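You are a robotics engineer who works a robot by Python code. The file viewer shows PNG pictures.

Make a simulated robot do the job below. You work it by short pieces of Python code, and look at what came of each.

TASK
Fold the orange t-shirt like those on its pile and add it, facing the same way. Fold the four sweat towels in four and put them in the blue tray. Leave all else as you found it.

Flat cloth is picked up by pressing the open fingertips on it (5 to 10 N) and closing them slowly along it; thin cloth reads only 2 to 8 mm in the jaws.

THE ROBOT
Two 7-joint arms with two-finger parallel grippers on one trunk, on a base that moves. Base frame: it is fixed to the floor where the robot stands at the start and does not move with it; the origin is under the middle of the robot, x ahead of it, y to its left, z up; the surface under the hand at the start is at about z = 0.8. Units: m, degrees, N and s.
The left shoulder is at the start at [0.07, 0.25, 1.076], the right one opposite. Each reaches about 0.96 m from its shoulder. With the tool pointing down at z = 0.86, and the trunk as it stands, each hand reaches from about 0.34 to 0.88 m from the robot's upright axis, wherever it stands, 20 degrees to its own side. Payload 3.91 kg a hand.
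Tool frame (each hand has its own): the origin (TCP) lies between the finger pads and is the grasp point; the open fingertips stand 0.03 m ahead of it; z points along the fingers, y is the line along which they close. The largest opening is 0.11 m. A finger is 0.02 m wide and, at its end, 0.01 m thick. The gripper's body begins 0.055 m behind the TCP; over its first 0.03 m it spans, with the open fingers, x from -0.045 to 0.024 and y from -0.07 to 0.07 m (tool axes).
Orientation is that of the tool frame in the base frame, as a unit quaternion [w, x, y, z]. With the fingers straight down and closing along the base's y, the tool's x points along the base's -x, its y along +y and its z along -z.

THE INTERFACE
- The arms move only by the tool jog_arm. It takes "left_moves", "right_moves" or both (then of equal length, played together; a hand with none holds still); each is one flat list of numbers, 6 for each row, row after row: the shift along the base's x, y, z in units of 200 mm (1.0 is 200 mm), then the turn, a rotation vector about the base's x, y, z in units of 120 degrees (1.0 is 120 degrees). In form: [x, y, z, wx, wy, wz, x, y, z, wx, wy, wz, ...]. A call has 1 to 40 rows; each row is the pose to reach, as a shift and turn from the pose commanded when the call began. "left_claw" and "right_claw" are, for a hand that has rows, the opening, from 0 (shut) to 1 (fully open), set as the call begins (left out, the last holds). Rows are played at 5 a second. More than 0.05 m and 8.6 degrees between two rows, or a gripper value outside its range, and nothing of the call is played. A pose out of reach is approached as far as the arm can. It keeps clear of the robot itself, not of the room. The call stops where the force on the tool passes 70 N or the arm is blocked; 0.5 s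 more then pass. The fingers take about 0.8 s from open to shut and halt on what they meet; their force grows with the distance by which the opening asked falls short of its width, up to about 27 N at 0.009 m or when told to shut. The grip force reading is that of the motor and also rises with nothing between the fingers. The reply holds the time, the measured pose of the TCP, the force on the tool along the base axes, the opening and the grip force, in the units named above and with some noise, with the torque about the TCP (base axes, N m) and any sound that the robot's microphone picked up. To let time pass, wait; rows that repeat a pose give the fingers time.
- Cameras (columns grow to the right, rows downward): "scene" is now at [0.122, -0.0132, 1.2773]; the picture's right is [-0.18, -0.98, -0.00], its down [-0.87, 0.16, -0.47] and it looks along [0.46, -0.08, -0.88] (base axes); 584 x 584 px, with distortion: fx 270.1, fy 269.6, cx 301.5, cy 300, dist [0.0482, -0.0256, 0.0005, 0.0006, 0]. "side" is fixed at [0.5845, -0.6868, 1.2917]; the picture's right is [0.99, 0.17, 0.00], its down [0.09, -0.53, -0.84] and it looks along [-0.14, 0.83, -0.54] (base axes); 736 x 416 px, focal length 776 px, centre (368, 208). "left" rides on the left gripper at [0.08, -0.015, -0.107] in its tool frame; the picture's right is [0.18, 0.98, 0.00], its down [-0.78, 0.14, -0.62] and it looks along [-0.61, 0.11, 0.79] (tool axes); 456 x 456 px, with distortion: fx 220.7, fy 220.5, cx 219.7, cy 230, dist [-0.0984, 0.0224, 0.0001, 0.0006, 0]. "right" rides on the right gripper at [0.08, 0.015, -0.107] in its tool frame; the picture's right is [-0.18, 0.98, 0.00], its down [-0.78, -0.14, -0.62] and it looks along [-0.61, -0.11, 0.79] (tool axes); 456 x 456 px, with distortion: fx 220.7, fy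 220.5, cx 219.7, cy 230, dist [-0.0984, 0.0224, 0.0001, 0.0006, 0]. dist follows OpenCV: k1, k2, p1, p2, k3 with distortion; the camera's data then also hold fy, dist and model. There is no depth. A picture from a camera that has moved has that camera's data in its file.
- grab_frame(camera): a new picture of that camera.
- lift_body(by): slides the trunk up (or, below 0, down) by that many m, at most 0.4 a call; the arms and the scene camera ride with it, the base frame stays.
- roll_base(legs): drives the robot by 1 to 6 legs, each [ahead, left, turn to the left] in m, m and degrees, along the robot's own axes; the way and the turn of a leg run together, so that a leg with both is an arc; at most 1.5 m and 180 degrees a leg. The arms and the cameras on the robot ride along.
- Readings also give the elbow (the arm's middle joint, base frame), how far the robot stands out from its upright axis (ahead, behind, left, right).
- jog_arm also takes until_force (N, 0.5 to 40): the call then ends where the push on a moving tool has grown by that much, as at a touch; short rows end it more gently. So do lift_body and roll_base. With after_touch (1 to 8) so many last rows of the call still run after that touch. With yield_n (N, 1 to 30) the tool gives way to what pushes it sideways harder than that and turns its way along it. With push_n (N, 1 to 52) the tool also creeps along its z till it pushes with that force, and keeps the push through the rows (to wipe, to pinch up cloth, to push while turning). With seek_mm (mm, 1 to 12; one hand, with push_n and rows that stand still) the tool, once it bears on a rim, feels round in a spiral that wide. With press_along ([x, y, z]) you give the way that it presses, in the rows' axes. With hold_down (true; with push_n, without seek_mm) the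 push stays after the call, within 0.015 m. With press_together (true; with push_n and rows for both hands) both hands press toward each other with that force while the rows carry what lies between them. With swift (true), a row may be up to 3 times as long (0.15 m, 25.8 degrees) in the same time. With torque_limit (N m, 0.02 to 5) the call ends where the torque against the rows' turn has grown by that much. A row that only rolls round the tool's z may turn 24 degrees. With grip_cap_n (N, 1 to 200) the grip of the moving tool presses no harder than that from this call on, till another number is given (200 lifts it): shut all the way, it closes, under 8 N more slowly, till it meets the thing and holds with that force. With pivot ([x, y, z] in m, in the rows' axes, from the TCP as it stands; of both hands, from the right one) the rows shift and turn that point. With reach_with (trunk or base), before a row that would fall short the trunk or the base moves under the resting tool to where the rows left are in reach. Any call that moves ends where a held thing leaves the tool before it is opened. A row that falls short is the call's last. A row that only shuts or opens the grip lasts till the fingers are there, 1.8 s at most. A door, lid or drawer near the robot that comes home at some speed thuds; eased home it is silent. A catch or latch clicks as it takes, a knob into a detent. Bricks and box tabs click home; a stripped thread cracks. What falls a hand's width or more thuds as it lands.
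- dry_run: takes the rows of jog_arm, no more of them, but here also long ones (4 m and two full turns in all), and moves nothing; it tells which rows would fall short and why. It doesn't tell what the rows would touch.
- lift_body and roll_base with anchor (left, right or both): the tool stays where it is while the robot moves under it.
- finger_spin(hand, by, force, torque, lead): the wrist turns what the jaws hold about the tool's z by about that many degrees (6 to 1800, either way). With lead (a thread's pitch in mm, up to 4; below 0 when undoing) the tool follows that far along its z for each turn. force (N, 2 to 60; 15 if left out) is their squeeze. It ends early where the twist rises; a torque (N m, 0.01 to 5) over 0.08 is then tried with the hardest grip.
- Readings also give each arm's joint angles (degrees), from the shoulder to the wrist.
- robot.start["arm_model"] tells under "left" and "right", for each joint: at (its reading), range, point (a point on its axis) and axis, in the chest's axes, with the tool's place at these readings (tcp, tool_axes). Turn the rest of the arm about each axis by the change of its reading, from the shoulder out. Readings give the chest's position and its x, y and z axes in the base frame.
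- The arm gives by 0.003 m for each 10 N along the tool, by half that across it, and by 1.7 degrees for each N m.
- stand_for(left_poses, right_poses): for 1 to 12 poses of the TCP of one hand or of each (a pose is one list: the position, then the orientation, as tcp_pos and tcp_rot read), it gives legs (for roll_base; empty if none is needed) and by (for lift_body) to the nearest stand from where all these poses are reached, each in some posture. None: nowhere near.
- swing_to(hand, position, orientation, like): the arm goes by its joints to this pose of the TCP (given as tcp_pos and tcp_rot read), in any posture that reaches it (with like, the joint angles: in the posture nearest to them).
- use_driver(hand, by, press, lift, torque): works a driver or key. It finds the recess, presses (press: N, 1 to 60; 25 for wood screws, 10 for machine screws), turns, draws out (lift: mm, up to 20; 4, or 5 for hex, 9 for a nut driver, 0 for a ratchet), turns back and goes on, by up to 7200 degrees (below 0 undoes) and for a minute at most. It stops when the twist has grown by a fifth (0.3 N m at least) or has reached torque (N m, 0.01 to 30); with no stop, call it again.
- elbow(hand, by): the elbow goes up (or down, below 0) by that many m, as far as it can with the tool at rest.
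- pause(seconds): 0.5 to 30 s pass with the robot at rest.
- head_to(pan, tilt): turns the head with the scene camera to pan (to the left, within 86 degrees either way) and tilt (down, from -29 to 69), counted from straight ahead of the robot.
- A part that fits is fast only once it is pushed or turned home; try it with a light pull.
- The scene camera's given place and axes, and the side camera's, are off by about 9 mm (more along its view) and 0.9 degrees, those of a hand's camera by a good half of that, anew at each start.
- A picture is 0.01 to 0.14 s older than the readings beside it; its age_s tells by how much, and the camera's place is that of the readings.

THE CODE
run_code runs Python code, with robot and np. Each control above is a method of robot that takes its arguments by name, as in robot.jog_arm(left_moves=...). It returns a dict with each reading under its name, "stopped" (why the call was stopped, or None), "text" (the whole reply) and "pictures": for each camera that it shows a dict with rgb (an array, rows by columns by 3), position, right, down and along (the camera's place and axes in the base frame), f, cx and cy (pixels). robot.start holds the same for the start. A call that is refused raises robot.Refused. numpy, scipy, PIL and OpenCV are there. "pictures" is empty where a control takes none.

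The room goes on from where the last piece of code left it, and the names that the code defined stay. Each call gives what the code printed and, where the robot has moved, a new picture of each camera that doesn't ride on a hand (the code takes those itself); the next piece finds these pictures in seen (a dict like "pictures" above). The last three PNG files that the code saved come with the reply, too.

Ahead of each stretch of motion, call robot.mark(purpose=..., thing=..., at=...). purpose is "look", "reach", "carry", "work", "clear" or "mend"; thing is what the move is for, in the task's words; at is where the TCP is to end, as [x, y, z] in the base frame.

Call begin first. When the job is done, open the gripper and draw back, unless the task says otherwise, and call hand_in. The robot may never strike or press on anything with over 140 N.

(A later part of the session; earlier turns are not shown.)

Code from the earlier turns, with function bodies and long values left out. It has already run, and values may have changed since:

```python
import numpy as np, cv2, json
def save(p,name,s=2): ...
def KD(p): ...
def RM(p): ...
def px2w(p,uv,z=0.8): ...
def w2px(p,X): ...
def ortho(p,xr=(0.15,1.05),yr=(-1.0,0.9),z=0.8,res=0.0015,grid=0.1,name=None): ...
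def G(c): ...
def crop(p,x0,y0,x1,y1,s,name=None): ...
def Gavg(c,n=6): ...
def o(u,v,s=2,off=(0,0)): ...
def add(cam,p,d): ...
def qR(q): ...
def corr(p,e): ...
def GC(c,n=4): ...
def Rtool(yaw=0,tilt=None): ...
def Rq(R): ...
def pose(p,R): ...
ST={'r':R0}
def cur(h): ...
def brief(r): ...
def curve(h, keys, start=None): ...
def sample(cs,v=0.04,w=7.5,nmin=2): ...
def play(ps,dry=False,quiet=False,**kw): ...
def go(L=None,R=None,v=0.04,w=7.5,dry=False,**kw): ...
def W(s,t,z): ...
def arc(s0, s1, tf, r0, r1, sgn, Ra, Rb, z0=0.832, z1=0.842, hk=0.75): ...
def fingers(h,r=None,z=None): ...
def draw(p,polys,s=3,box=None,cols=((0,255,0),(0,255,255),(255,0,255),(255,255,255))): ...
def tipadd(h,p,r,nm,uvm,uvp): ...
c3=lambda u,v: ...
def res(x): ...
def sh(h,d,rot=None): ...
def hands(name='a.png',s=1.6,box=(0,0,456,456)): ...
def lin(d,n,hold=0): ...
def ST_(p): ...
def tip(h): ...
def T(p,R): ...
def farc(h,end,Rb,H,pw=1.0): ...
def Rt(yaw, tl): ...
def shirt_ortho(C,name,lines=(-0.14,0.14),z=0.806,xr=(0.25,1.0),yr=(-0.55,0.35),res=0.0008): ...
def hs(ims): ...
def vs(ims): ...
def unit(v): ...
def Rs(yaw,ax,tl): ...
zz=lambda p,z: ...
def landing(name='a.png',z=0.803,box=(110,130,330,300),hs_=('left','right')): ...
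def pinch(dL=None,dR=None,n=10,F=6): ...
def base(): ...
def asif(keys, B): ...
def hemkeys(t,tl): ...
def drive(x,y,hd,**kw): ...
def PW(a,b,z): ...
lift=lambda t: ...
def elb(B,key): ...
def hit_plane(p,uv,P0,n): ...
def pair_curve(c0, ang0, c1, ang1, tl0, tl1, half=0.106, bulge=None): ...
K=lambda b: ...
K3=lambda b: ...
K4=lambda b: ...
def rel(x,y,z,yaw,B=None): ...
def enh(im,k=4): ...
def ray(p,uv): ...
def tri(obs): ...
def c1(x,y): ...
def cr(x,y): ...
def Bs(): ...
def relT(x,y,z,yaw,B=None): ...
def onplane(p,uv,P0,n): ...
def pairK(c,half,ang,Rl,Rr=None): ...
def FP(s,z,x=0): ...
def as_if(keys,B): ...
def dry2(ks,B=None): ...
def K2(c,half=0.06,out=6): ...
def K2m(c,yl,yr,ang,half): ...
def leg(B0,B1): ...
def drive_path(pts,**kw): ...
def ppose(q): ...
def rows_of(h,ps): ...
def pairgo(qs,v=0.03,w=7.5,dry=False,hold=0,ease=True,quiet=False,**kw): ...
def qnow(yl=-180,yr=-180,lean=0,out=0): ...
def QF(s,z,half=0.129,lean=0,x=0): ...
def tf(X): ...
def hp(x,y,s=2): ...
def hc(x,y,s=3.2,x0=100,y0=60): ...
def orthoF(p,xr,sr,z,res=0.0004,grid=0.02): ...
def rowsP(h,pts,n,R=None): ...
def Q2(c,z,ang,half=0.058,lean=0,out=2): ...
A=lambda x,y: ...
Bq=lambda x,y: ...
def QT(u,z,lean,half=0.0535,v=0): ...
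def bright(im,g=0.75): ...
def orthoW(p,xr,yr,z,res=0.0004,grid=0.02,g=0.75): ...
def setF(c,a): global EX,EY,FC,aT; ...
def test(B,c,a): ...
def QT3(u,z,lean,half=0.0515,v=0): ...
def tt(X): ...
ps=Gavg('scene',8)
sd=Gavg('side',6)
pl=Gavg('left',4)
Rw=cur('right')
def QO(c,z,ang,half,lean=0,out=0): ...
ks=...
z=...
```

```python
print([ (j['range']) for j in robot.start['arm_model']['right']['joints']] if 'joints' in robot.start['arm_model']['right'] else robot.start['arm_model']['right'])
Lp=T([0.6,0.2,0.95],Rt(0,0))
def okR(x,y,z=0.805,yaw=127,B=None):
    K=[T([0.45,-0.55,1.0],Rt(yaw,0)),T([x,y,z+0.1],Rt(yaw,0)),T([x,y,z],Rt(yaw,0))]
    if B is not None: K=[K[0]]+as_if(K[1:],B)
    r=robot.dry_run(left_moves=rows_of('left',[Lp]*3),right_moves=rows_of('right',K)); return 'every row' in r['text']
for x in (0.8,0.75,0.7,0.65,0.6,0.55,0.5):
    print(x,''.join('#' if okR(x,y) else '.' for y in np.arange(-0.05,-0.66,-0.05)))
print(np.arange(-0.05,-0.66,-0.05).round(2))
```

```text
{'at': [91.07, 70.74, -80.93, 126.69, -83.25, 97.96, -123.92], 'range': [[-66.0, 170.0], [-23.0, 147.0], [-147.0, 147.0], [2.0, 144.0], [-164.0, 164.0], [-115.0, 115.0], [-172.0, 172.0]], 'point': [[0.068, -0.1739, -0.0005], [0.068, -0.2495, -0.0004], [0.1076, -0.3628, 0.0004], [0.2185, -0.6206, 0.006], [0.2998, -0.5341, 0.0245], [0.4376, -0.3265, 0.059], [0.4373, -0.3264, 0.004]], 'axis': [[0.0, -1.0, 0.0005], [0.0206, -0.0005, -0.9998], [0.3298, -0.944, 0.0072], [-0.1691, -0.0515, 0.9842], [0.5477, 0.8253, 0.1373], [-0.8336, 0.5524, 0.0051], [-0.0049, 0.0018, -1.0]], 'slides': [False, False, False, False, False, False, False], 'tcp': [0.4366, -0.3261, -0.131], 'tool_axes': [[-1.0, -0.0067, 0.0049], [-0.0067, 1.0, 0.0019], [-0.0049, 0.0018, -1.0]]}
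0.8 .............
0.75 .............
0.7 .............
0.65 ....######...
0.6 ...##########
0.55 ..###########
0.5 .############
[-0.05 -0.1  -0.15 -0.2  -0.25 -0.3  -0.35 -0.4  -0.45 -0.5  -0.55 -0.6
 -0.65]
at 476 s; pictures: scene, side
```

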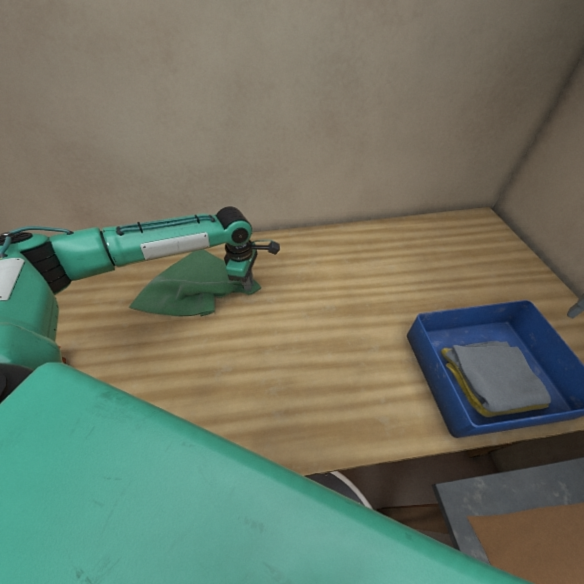

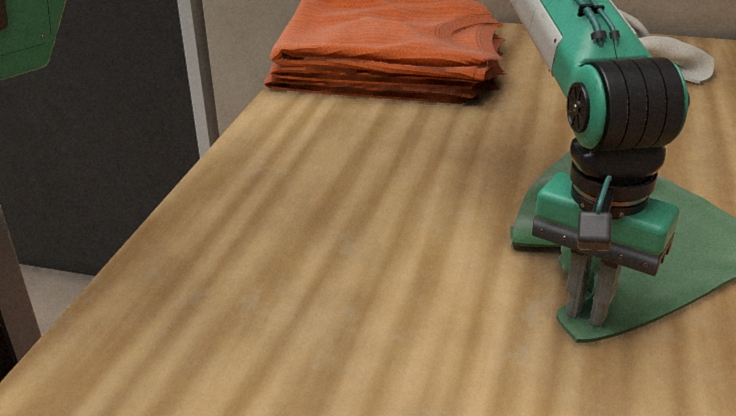

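```python
robot.mark(purpose='work',thing='green sweat towel',at=[0.535,-0.39,0.835])
K=[T([0.625,-0.245,0.8065],Rt(58,0)),T([0.535,-0.39,0.805],Rt(50,0))]
r=go(K,None,v=0.022,dry=True)
if 'every row' in r['text']: r=go(K,None,v=0.022,push_n=3)
ps=Gavg('scene',8); sd=Gavg('side',4)
save(orthoW(ps,(0.40,0.84),(-0.46,0.02),0.81,0.0005),'a.png',1)
```

```text
DRY 18 every row is in reach
t 479.8 stopped: None | base [0.0212, -0.0836, -34.9] chest [0.018, -0.0876, 1.2097]
  left [0.5357, -0.3897, 0.837] z [-0. -0. -1.] y [-0.77  0.64 -0.  ] F [1.2, 1.3, 2.5] w 0.0113 gf 0.0 q [61.9, 20.2, -76.7, 85.6, 63.7, -90.2, 147.4] el [0.5641, -0.0181, 1.033]
  right [0.2841, -0.66, 1.0557] z [-0.   -0.01 -1.  ] y [-0.82 -0.57  0.01] F [-0.1, -0.7, -0.3] w 0.0332 gf 0.1 q [85.4, 58.6, -78.5, 108.5, -90.2, 98.2, 69.9] el [-0.076, -0.731, 1.1951]
   ["left joints allow a turn about the tool's z of: [320.0, -50.0]"]
at 480 s; pictures: scene, side, a.png
```

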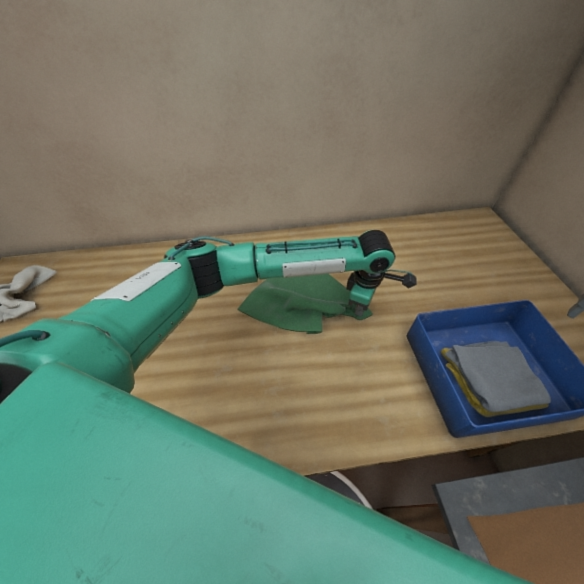

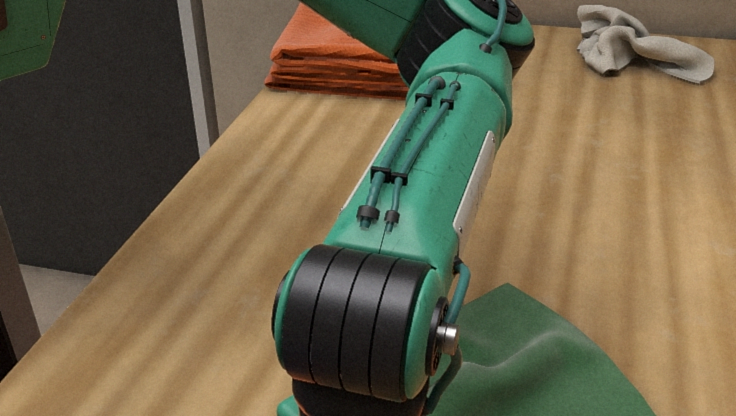

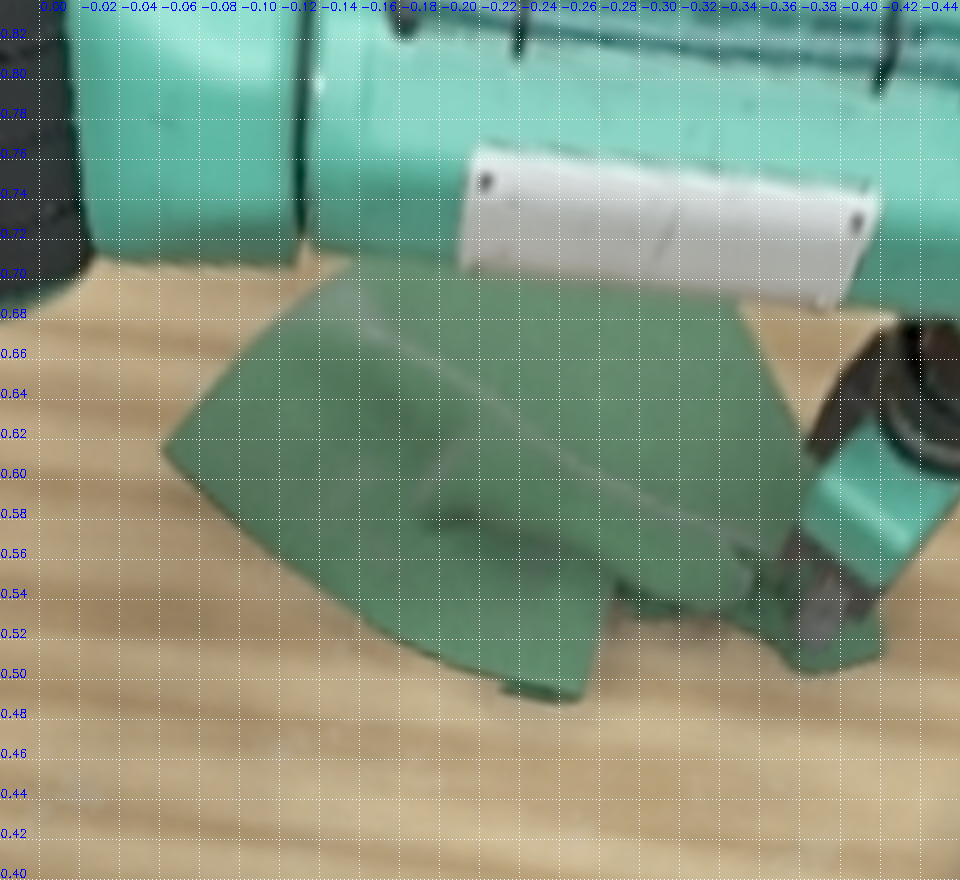

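```python
Lh=T([0.536,-0.164,0.875],Rt(-30,0)); Rh=T([0.641,-0.335,0.875],Rt(113,0))
ks=[(T([0.53,-0.33,0.90],Rt(35,0)),T([0.36,-0.62,1.01],Rt(122,0))),(Lh,Rh),(T([0.536,-0.164,0.804],Rt(-30,0)),T([0.641,-0.335,0.802],Rt(113,0)))]
ang=155; t=np.array([-np.sin(np.radians(ang)),np.cos(np.radians(ang))]); c0=np.array([0.52,-0.205])
ks.append(ppose(QO((0.56,-0.235),0.90,135,0.115)))
for s,z,ln in [(0,0.957,0),(0.075,0.914,12),(0.174,0.82,28),(0.2,0.84,20)]:
    P=ppose(QO(c0+s*t,z,ang,0.1335,ln)); ks.append(P)
c2=c0+0.10*t
ks.append(ppose(QO(c2,0.90,110,0.09,0,0)))
ks.append(ppose(QO(c2,0.81,65,0.053,0,3)))
ks.append(ppose(QO(c2,0.98,65,0.053,0,3)))
ks.append(ppose(QT3(0.055,0.29,-3)))
r=dry2(ks)
```

```text
every row is in reach
at 480 s; pictures: scene, side
```

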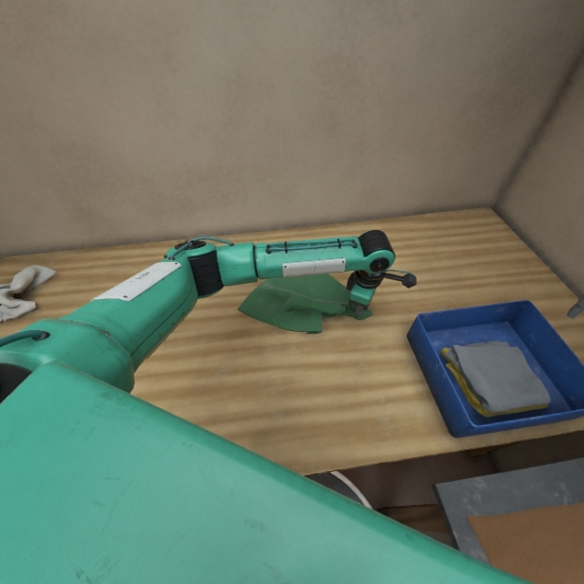

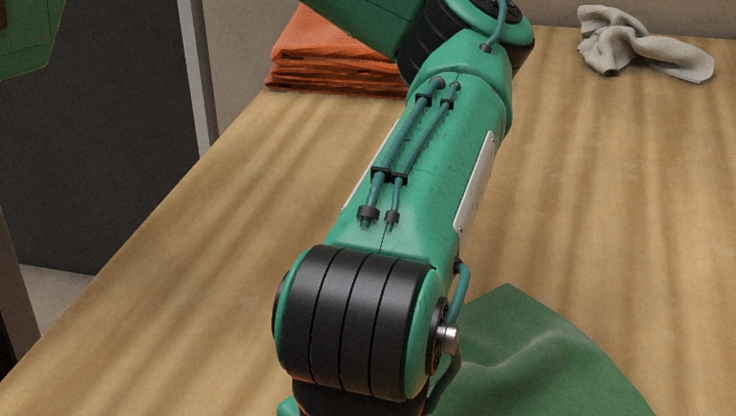

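```python
robot.mark(purpose='reach',thing='green sweat towel',at=[0.536,-0.164,0.835])
Lk=[T([0.535,-0.385,0.85],Rt(48,0)),T([0.53,-0.29,0.885],Rt(15,0)),T([0.532,-0.19,0.885],Rt(-22,0)),Lh]
Rk=[T([0.31,-0.65,1.02],Rt(124,0)),T([0.43,-0.58,1.0],Rt(120,0)),T([0.58,-0.43,0.93],Rt(115,0)),Rh]
r=go(Lk,Rk,v=0.042,w=8,dry=True)
if 'every row' in r['text']: r=go(Lk,Rk,v=0.042,w=8,left_claw=0.5,right_claw=0.5)
pl=Gavg('left',4); pr=Gavg('right',4); ps=Gavg('scene',4)
save(orthoW(pl,(0.44,0.70),(-0.32,0.0),0.806,0.0004),'a.png',1)
save(orthoW(pr,(0.48,0.84),(-0.44,-0.22),0.804,0.0004),'b.png',1)
save(np.hstack([bright(pl['rgb'],0.8),bright(pr['rgb'],0.7)]),'c.png',1.5)
```

```text
DRY 16 every row is in reach
t 483.5 stopped: None | base [0.0212, -0.0837, -34.9] chest [0.019, -0.0863, 1.2094]
  left [0.5367, -0.1631, 0.9041] z [-0.01 -0.   -1.  ] y [ 0.5   0.86 -0.01] F [0.4, 0.2, -0.2] w 0.0544 gf 0.1 q [65.2, 54.6, -79.4, 121.1, 72.9, -88.5, 70.2] el [0.5842, 0.205, 1.1078]
  right [0.6418, -0.3343, 0.9044] z [-0. -0. -1.] y [-0.92 -0.39  0.  ] F [0.0, -0.8, -0.5] w 0.0552 gf 0.0 q [77.9, -11.2, -87.7, 48.3, -102.1, 85.6, 91.5] el [0.2971, -0.469, 1.1281]
   ["left joints allow a turn about the tool's z of: [240.0, -100.0]", "right joints allow a turn about the tool's z of: [80.0, -260.0]"]
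at 483 s; pictures: scene, side, a.png, b.png, c.png
```

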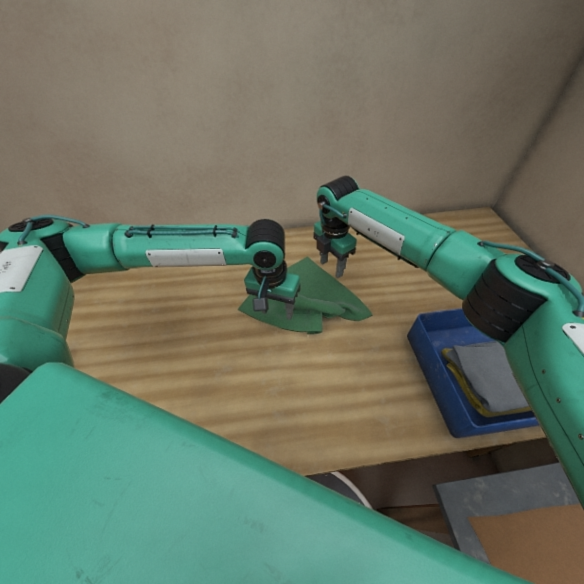

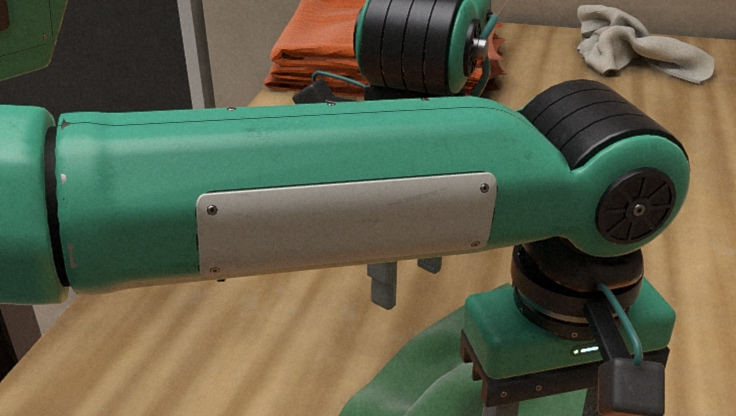

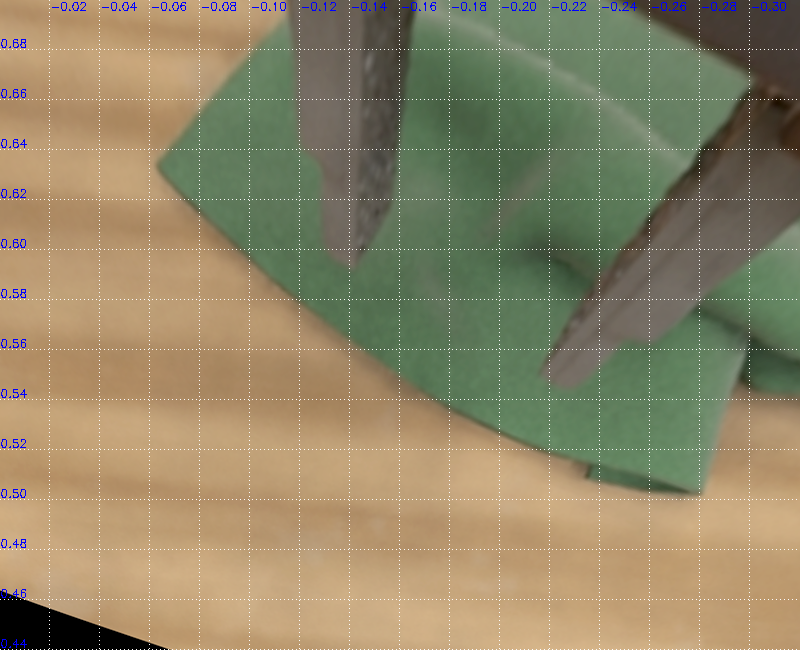

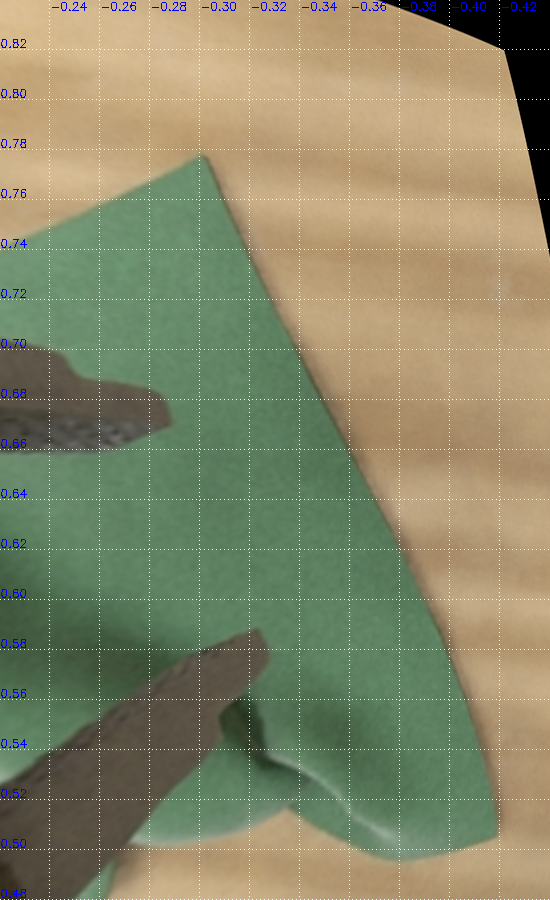

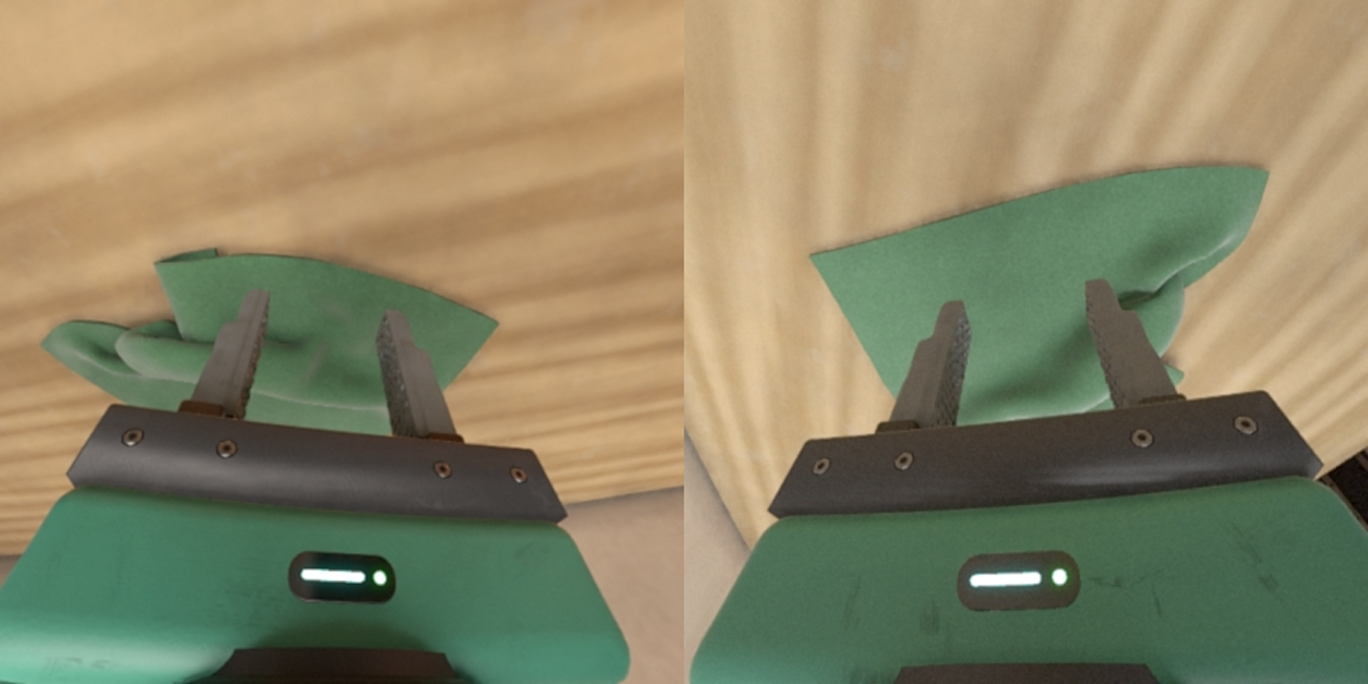

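```python
robot.mark(purpose='reach',thing='green sweat towel',at=[0.552,-0.1825,0.836])
r=go([T([0.551,-0.181,0.835],Rt(-32,0)),T([0.552,-0.1825,0.811],Rt(-32,0))],[T([0.640,-0.352,0.835],Rt(116,0)),T([0.6396,-0.354,0.808],Rt(116,0))],v=0.025)
pl=Gavg('left',4); pr=Gavg('right',4)
save(orthoW(pl,(0.48,0.66),(-0.30,-0.04),0.808,0.0003),'a.png',1)
save(orthoW(pr,(0.49,0.80),(-0.44,-0.26),0.805,0.00035),'b.png',1)
save(np.hstack([bright(pl['rgb'],0.8),bright(pr['rgb'],0.7)]),'c.png',1.5)
```

```text
t 485.0 stopped: None | base [0.0212, -0.0836, -34.9] chest [0.019, -0.0864, 1.2095]
  left [0.5519, -0.1835, 0.8412] z [-0.  0. -1.] y [0.53 0.85 0.  ] F [0.4, 0.2, 0.0] w 0.0544 gf 0.1 q [61.8, 50.3, -83.3, 113.1, 67.5, -83.3, 66.4] el [0.583, 0.1819, 1.0831]
  right [0.6391, -0.3542, 0.838] z [ 0.  0. -1.] y [-0.9  -0.44 -0.  ] F [-0.1, -0.7, 0.0] w 0.0552 gf 0.1 q [73.1, -11.0, -90.1, 43.9, -103.8, 80.0, 85.0] el [0.2892, -0.4659, 1.0961]
   ["left joints allow a turn about the tool's z of: [240.0, -110.0]", "right joints allow a turn about the tool's z of: [90.0, -250.0]"]
at 485 s; pictures: scene, side, a.png, b.png, c.png
```

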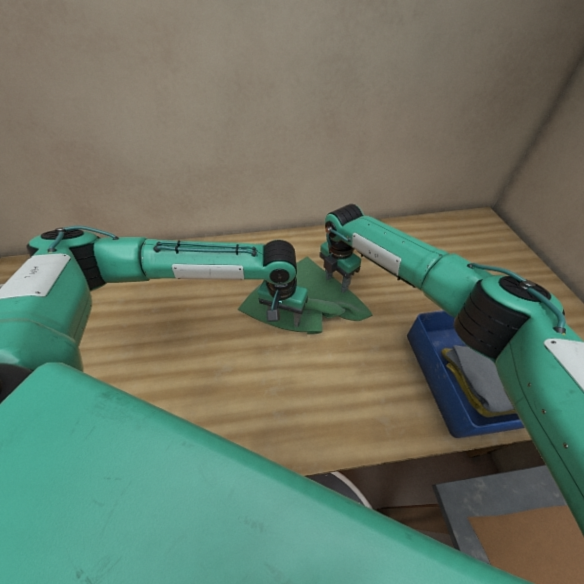

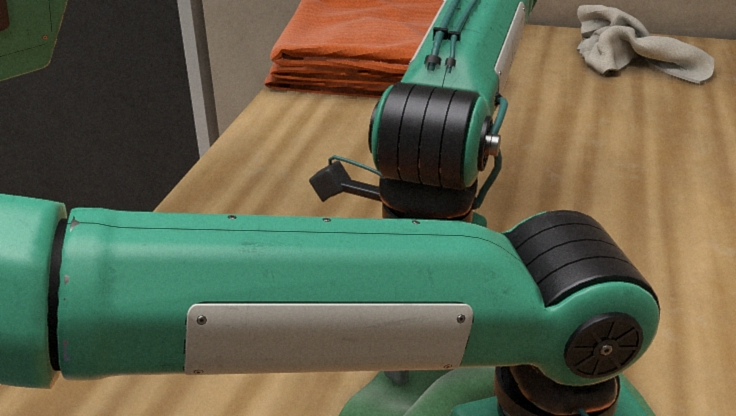

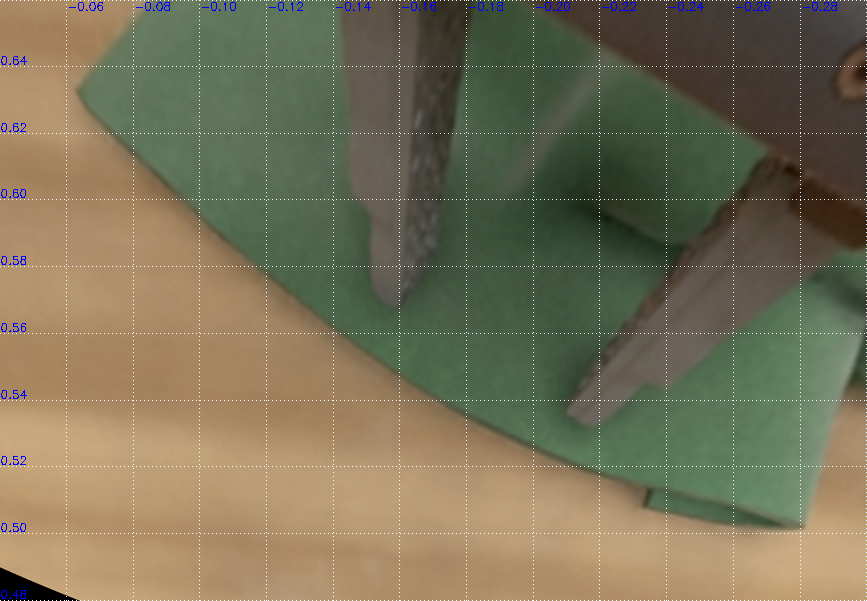

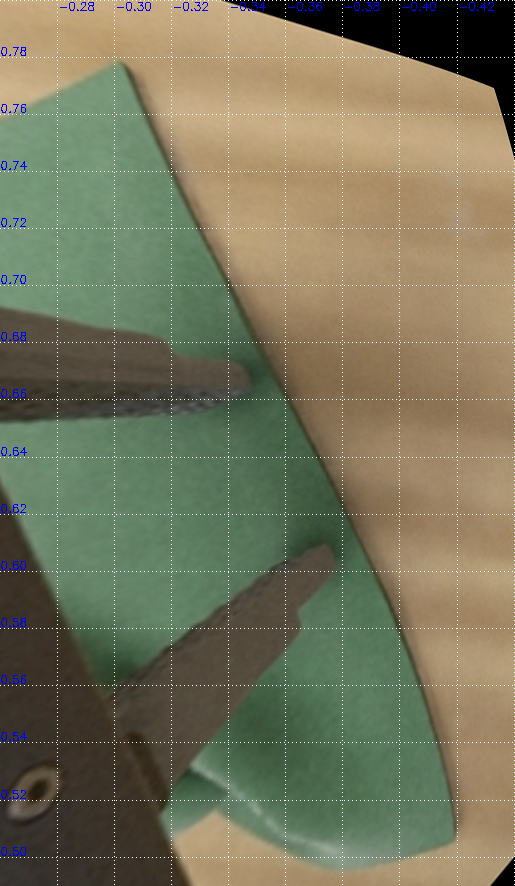

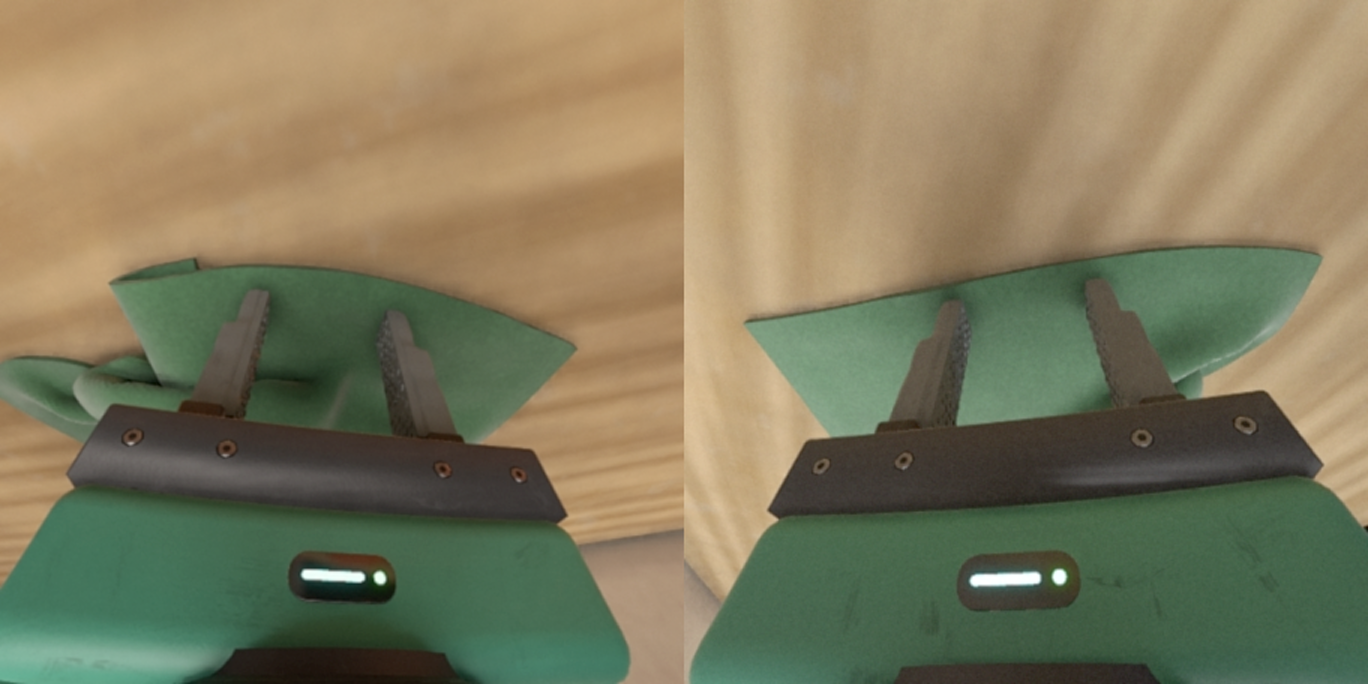

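```python
r=go([T([0.551,-0.183,0.8075],Rt(-32,0))],[T([0.6462,-0.3505,0.8045],Rt(116,0))],v=0.025,quiet=True)
r=pinch([0,0,0],[0,0,0],F=6)
hands('a.png',1.5)
```

```text
pressed [([0.5509, -0.1828, 0.8352], [0.8, 0.7, 6.7]), ([0.6468, -0.3501, 0.832], [-1.3, -2.1, 6.3])]
closing [0.0073, 0.0053]
t 493.4 stopped: None | base [0.0212, -0.0836, -34.9] chest [0.0185, -0.086, 1.2095]
  left [0.5505, -0.1828, 0.8354] z [ 0.01 -0.   -1.  ] y [0.53 0.85 0.  ] F [0.5, 0.2, 6.4] w 0.0073 gf 4.2 q [61.1, 50.3, -83.4, 113.1, 66.2, -82.7, 66.4] el [0.5819, 0.183, 1.08]
  right [0.6471, -0.3493, 0.8321] z [ 0.  0. -1.] y [-0.9  -0.44 -0.  ] F [0.2, 0.6, 5.5] w 0.0042 gf 27.1 q [72.7, -13.7, -90.2, 38.9, -103.7, 79.3, 82.5] el [0.295, -0.448, 1.095]
   ["left joints allow a turn about the tool's z of: [240.0, -110.0]", "right joints allow a turn about the tool's z of: [90.0, -250.0]"]
at 493 s; pictures: scene, side, a.png
```

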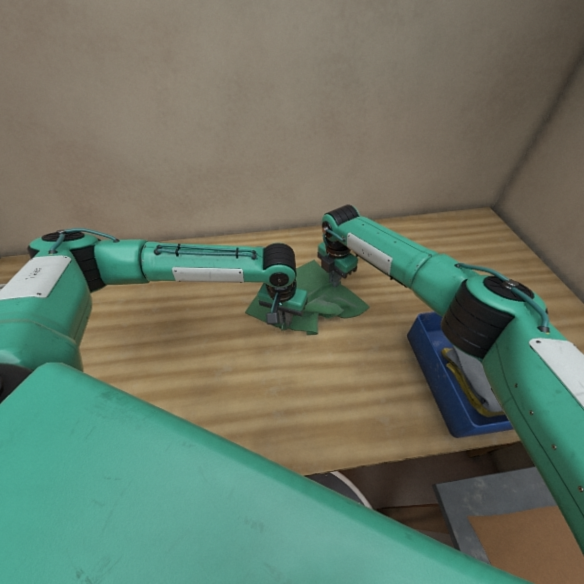

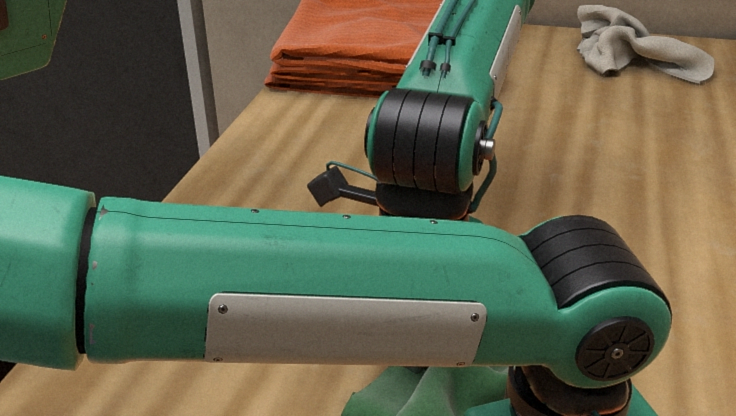

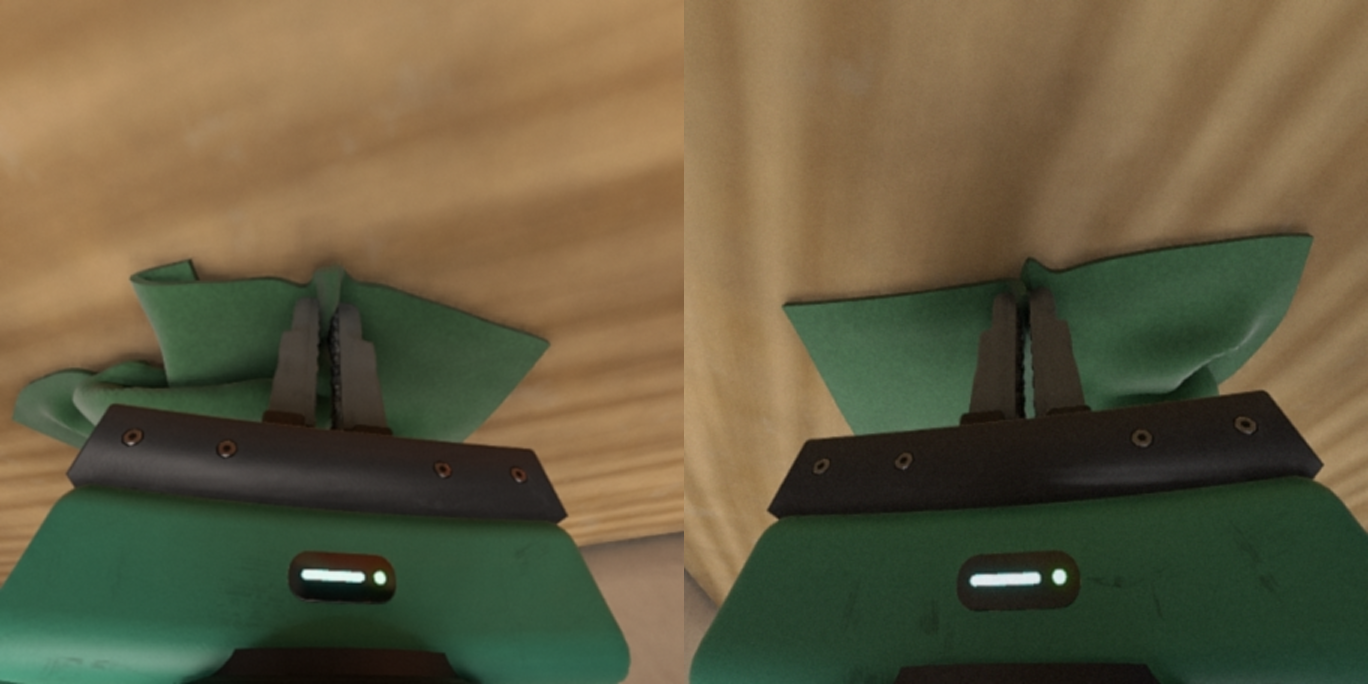

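```python
tl,tr=tip('left'),tip('right'); c=(tl+tr)/2; d=tl-tr; a0=np.degrees(np.arctan2(d[1],d[0])); h0=np.linalg.norm(d[:2])/2
q0=np.array([c[0],c[1],c[2],a0,h0,0,-32-a0,116-360-a0,0]); print(q0)
q1=q0.copy(); q1[2]+=0.025; q1[4]+=0.004; q1[0]-=0.004
qs=[q0,q1,np.array([0.565,-0.243,0.895,133,0.118,0,-170,-361,0]),QO(c0,0.962,155,0.132)]
robot.mark(purpose='work',thing='green sweat towel',at=[float(x) for x in ppose(qs[-1])[0][0]])
if pairgo(qs,v=0.022,w=6,dry=True): pairgo(qs,v=0.022,w=6,left_claw=0,right_claw=0,grip_cap_n=200)
hands('a.png',1.5); ps=Gavg('scene',3); save(bright(ps['rgb'][200:420,180:440],0.8),'b.png',3.5)
```

```text
[ 5.98960037e-01 -2.66065931e-01  8.03750780e-01  1.20075297e+02
  9.61245959e-02  0.00000000e+00 -1.52075297e+02 -3.64075297e+02
  0.00000000e+00]
DRY 12 every row is in reach
t 496.3 stopped: None | base [0.0212, -0.0836, -34.9] chest [0.019, -0.0864, 1.2105]
  left [0.402, -0.1497, 0.9904] z [ 0.  0. -1.] y [0.43 0.9  0.  ] F [5.8, -2.4, -0.3] w 0.0067 gf 3.2 q [70.6, 47.8, -75.8, 141.5, 81.4, -100.0, 101.2] el [0.6001, 0.1558, 1.1202]
  right [0.6375, -0.2597, 0.9892] z [-0. -0. -1.] y [-0.42 -0.91  0.  ] F [-5.5, 1.9, -0.6] w 0.0042 gf 27.6 q [84.8, -16.0, -86.3, 51.8, -97.1, 91.0, 57.3] el [0.3131, -0.4419, 1.1759]
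   ["left joints allow a turn about the tool's z of: [270.0, -70.0]", "right joints allow a turn about the tool's z of: [110.0, -230.0]"]
at 497 s; pictures: scene, side, a.png, b.png
```

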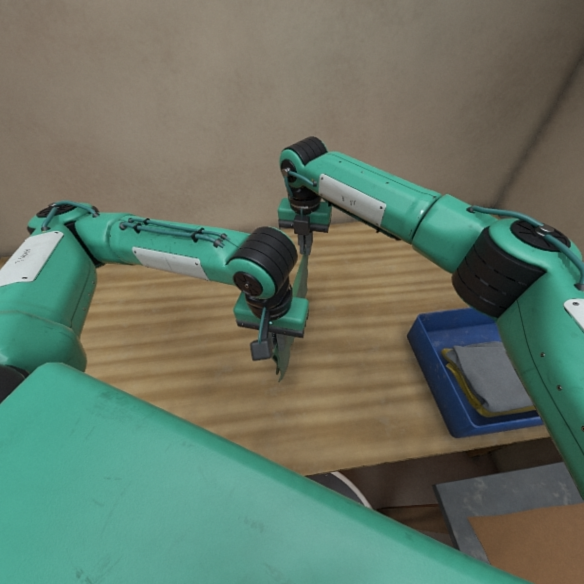

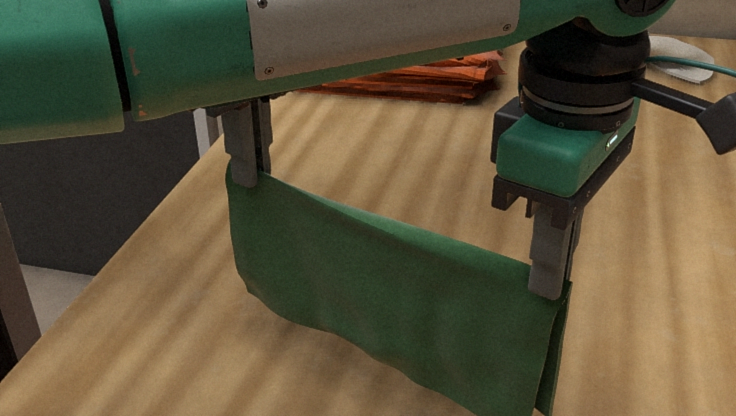

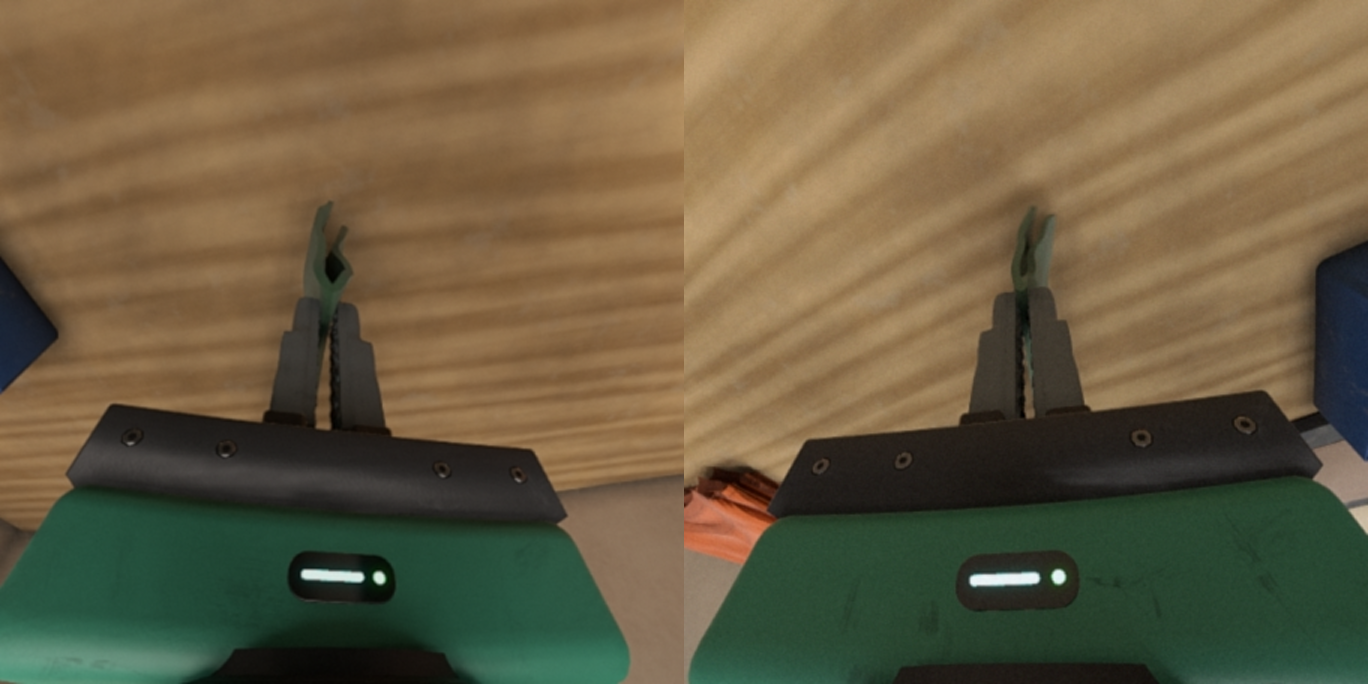

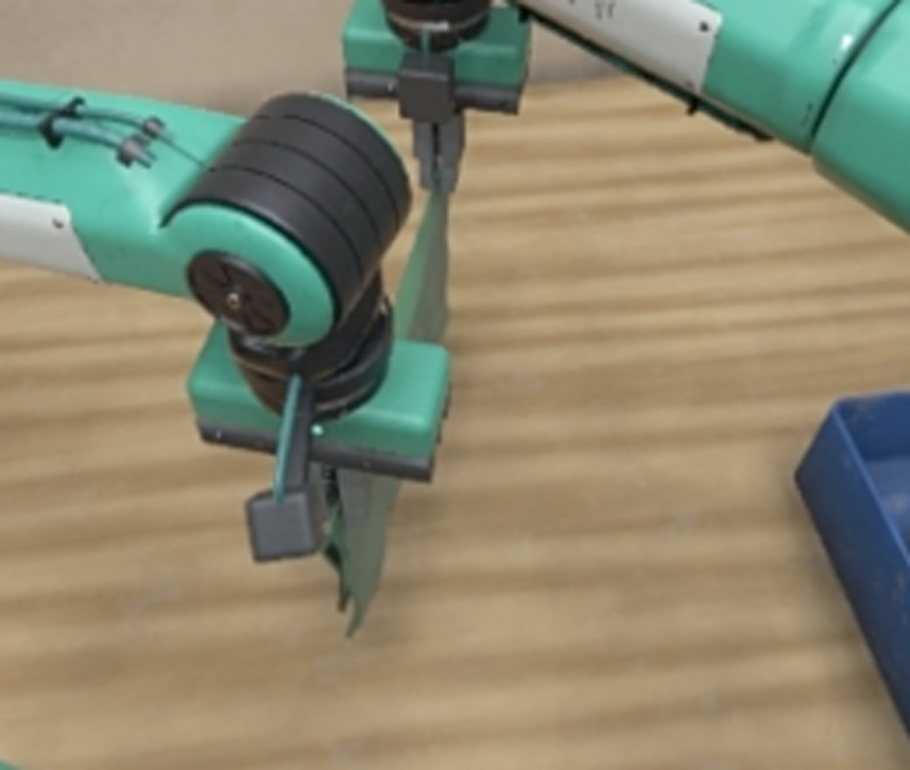

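```python
pl=Gavg('left',3); pr=Gavg('right',3); sd=Gavg('side',3)
print(tip('left').round(3),tip('right').round(3))
print(tri([(pl,(330/1.5,202/1.5)),(ps,(180+350/3.5,200+637/3.5))]),tri([(pl,(345/1.5,227/1.5)),(ps,(180+341/3.5,200+610/3.5))]))
u=np.array([np.cos(np.radians(155)),np.sin(np.radians(155)),0])
for p,h,uvs,sg in ((pl,'left',[(330,202),(345,227)],1),(pr,'right',[(1053-684,215),(1033-684,206)],-1)):
    for uv in uvs: print(h,onplane(p,(uv[0]/1.5,uv[1]/1.5),tip(h)+sg*0.014*u,u).round(3))
save(bright(sd['rgb'][140:416,200:600],0.7),'a.png',2.6)
save(np.hstack([bright(pl['rgb'][110:250,170:270],0.7),bright(pr['rgb'][110:250,180:280],0.6)]),'b.png',5)
```

```text
[ 0.402 -0.15   0.96 ] [ 0.637 -0.26   0.959]
(array([ 0.4045, -0.1445,  0.7583]), array([0.0055, 0.0055])) (array([ 0.4622, -0.1406,  0.6713]), array([0.004, 0.004]))
left [[ 0.389 -0.145  0.831]]
left [[ 0.393 -0.137  0.886]]
right [[ 0.638 -0.292  0.879]]
right [[ 0.643 -0.281  0.85 ]]
at 499 s; pictures: a.png, b.png
```

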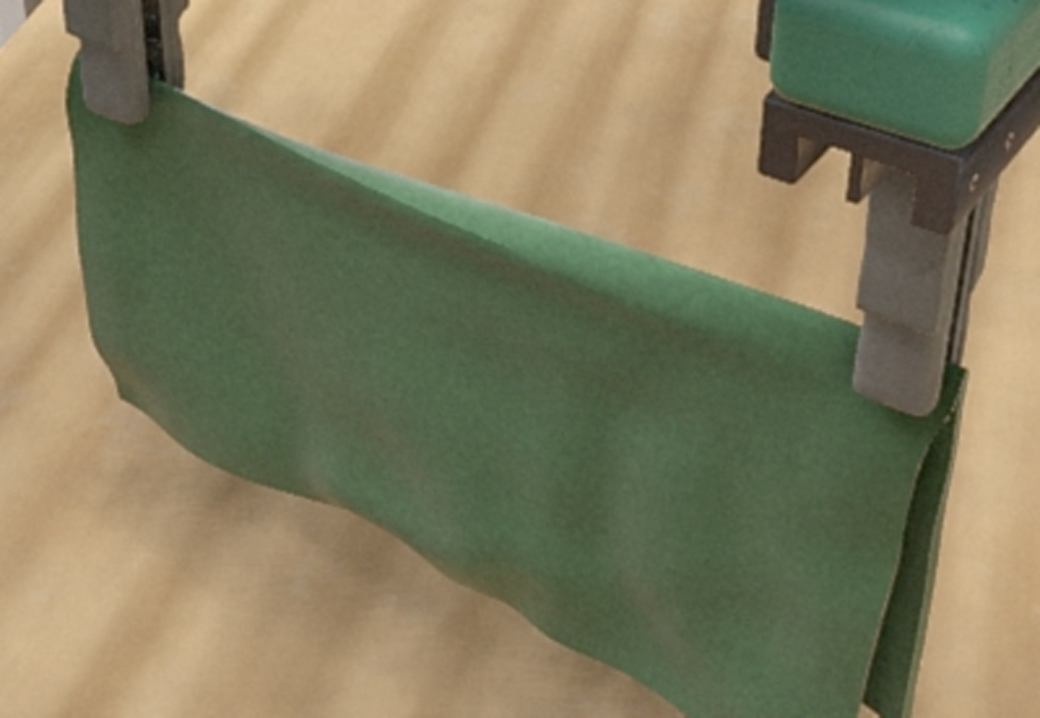

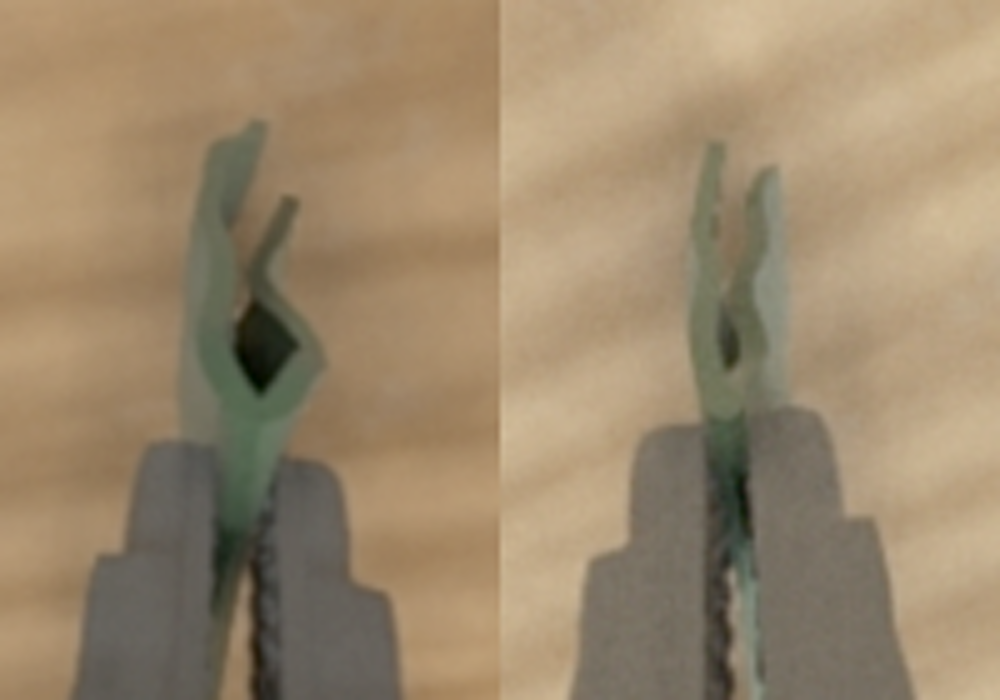

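```python
n=np.array([-np.sin(np.radians(155)),np.cos(np.radians(155)),0]); P0=(tip('left')+tip('right'))/2
for nm,uv in [('Ltip',(115,122)),('Lcorner',(122,400)),('mid',(400,540)),('Rtip',(900,410)),('b',(680,716)),('Rback',(866,705))]:
    X=onplane(sd,(200+uv[0]/2.6,140+uv[1]/2.6),P0+(0.012 if 'tip' in nm else 0.006)*n,n)[0]; print(nm,X.round(3),'along',round((X-P0)@u,3))
```

```text
Ltip [ 0.39  -0.158  0.96 ] along 0.137
Lcorner [ 0.378 -0.145  0.836] along 0.153
mid [ 0.489 -0.197  0.832] along 0.031
Rtip [ 0.634 -0.271  0.966] along -0.131
b [ 0.586 -0.242  0.815] along -0.075
Rback [ 0.638 -0.266  0.855] along -0.133
at 499 s; pictures: none, as the robot has not moved
```

```python
tg=np.array([-np.sin(np.radians(155)),np.cos(np.radians(155))])
def QG(s,z,lean,half=0.130): return QO(c0+s*tg,0.8025+z,155,half,lean)
qs=[ST['q'],QG(0.028,0.138,-5),QG(0.072,0.112,-12),QG(0.120,0.068,-20),QG(0.154,0.035,-27),QG(0.168,0.019,-28)]
rel=[QG(0.178,0.023,-27),QG(0.194,0.039,-20),QG(0.189,0.066,-8)]
if pairgo(qs+rel,v=0.016,w=6,dry=True):
    robot.mark(purpose='work',thing='green sweat towel',at=[float(x) for x in ppose(qs[-1])[0][0]])
    pairgo(qs,v=0.016,w=6)
    hands('a.png',1.5); ps=Gavg('scene',3); save(bright(ps['rgb'][230:450,200:460],0.8),'b.png',3.5)
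```

```text
DRY 22 every row is in reach
t 502.7 stopped: None | base [0.0212, -0.0836, -34.9] chest [0.0186, -0.0874, 1.2096]
  left [0.3247, -0.315, 0.8479] z [ 0.2   0.42 -0.88] y [0.37 0.8  0.47] F [4.5, -1.8, -0.4] w 0.0042 gf 27.5 q [79.1, 2.8, -109.2, 102.4, 85.2, -99.1, 113.1] el [0.5378, -0.1461, 1.1269]
  right [0.5613, -0.4264, 0.8478] z [ 0.2   0.43 -0.88] y [-0.38 -0.8  -0.47] F [-3.5, 1.4, -0.8] w 0.0042 gf 27.7 q [65.0, 16.0, -78.6, 71.8, -92.5, 67.4, 39.2] el [0.168, -0.61, 1.0478]
   ["left joints allow a turn about the tool's z of: [280.0, -60.0]", "right joints allow a turn about the tool's z of: [130.0, -210.0]"]
at 503 s; pictures: scene, side, a.png, b.png
```

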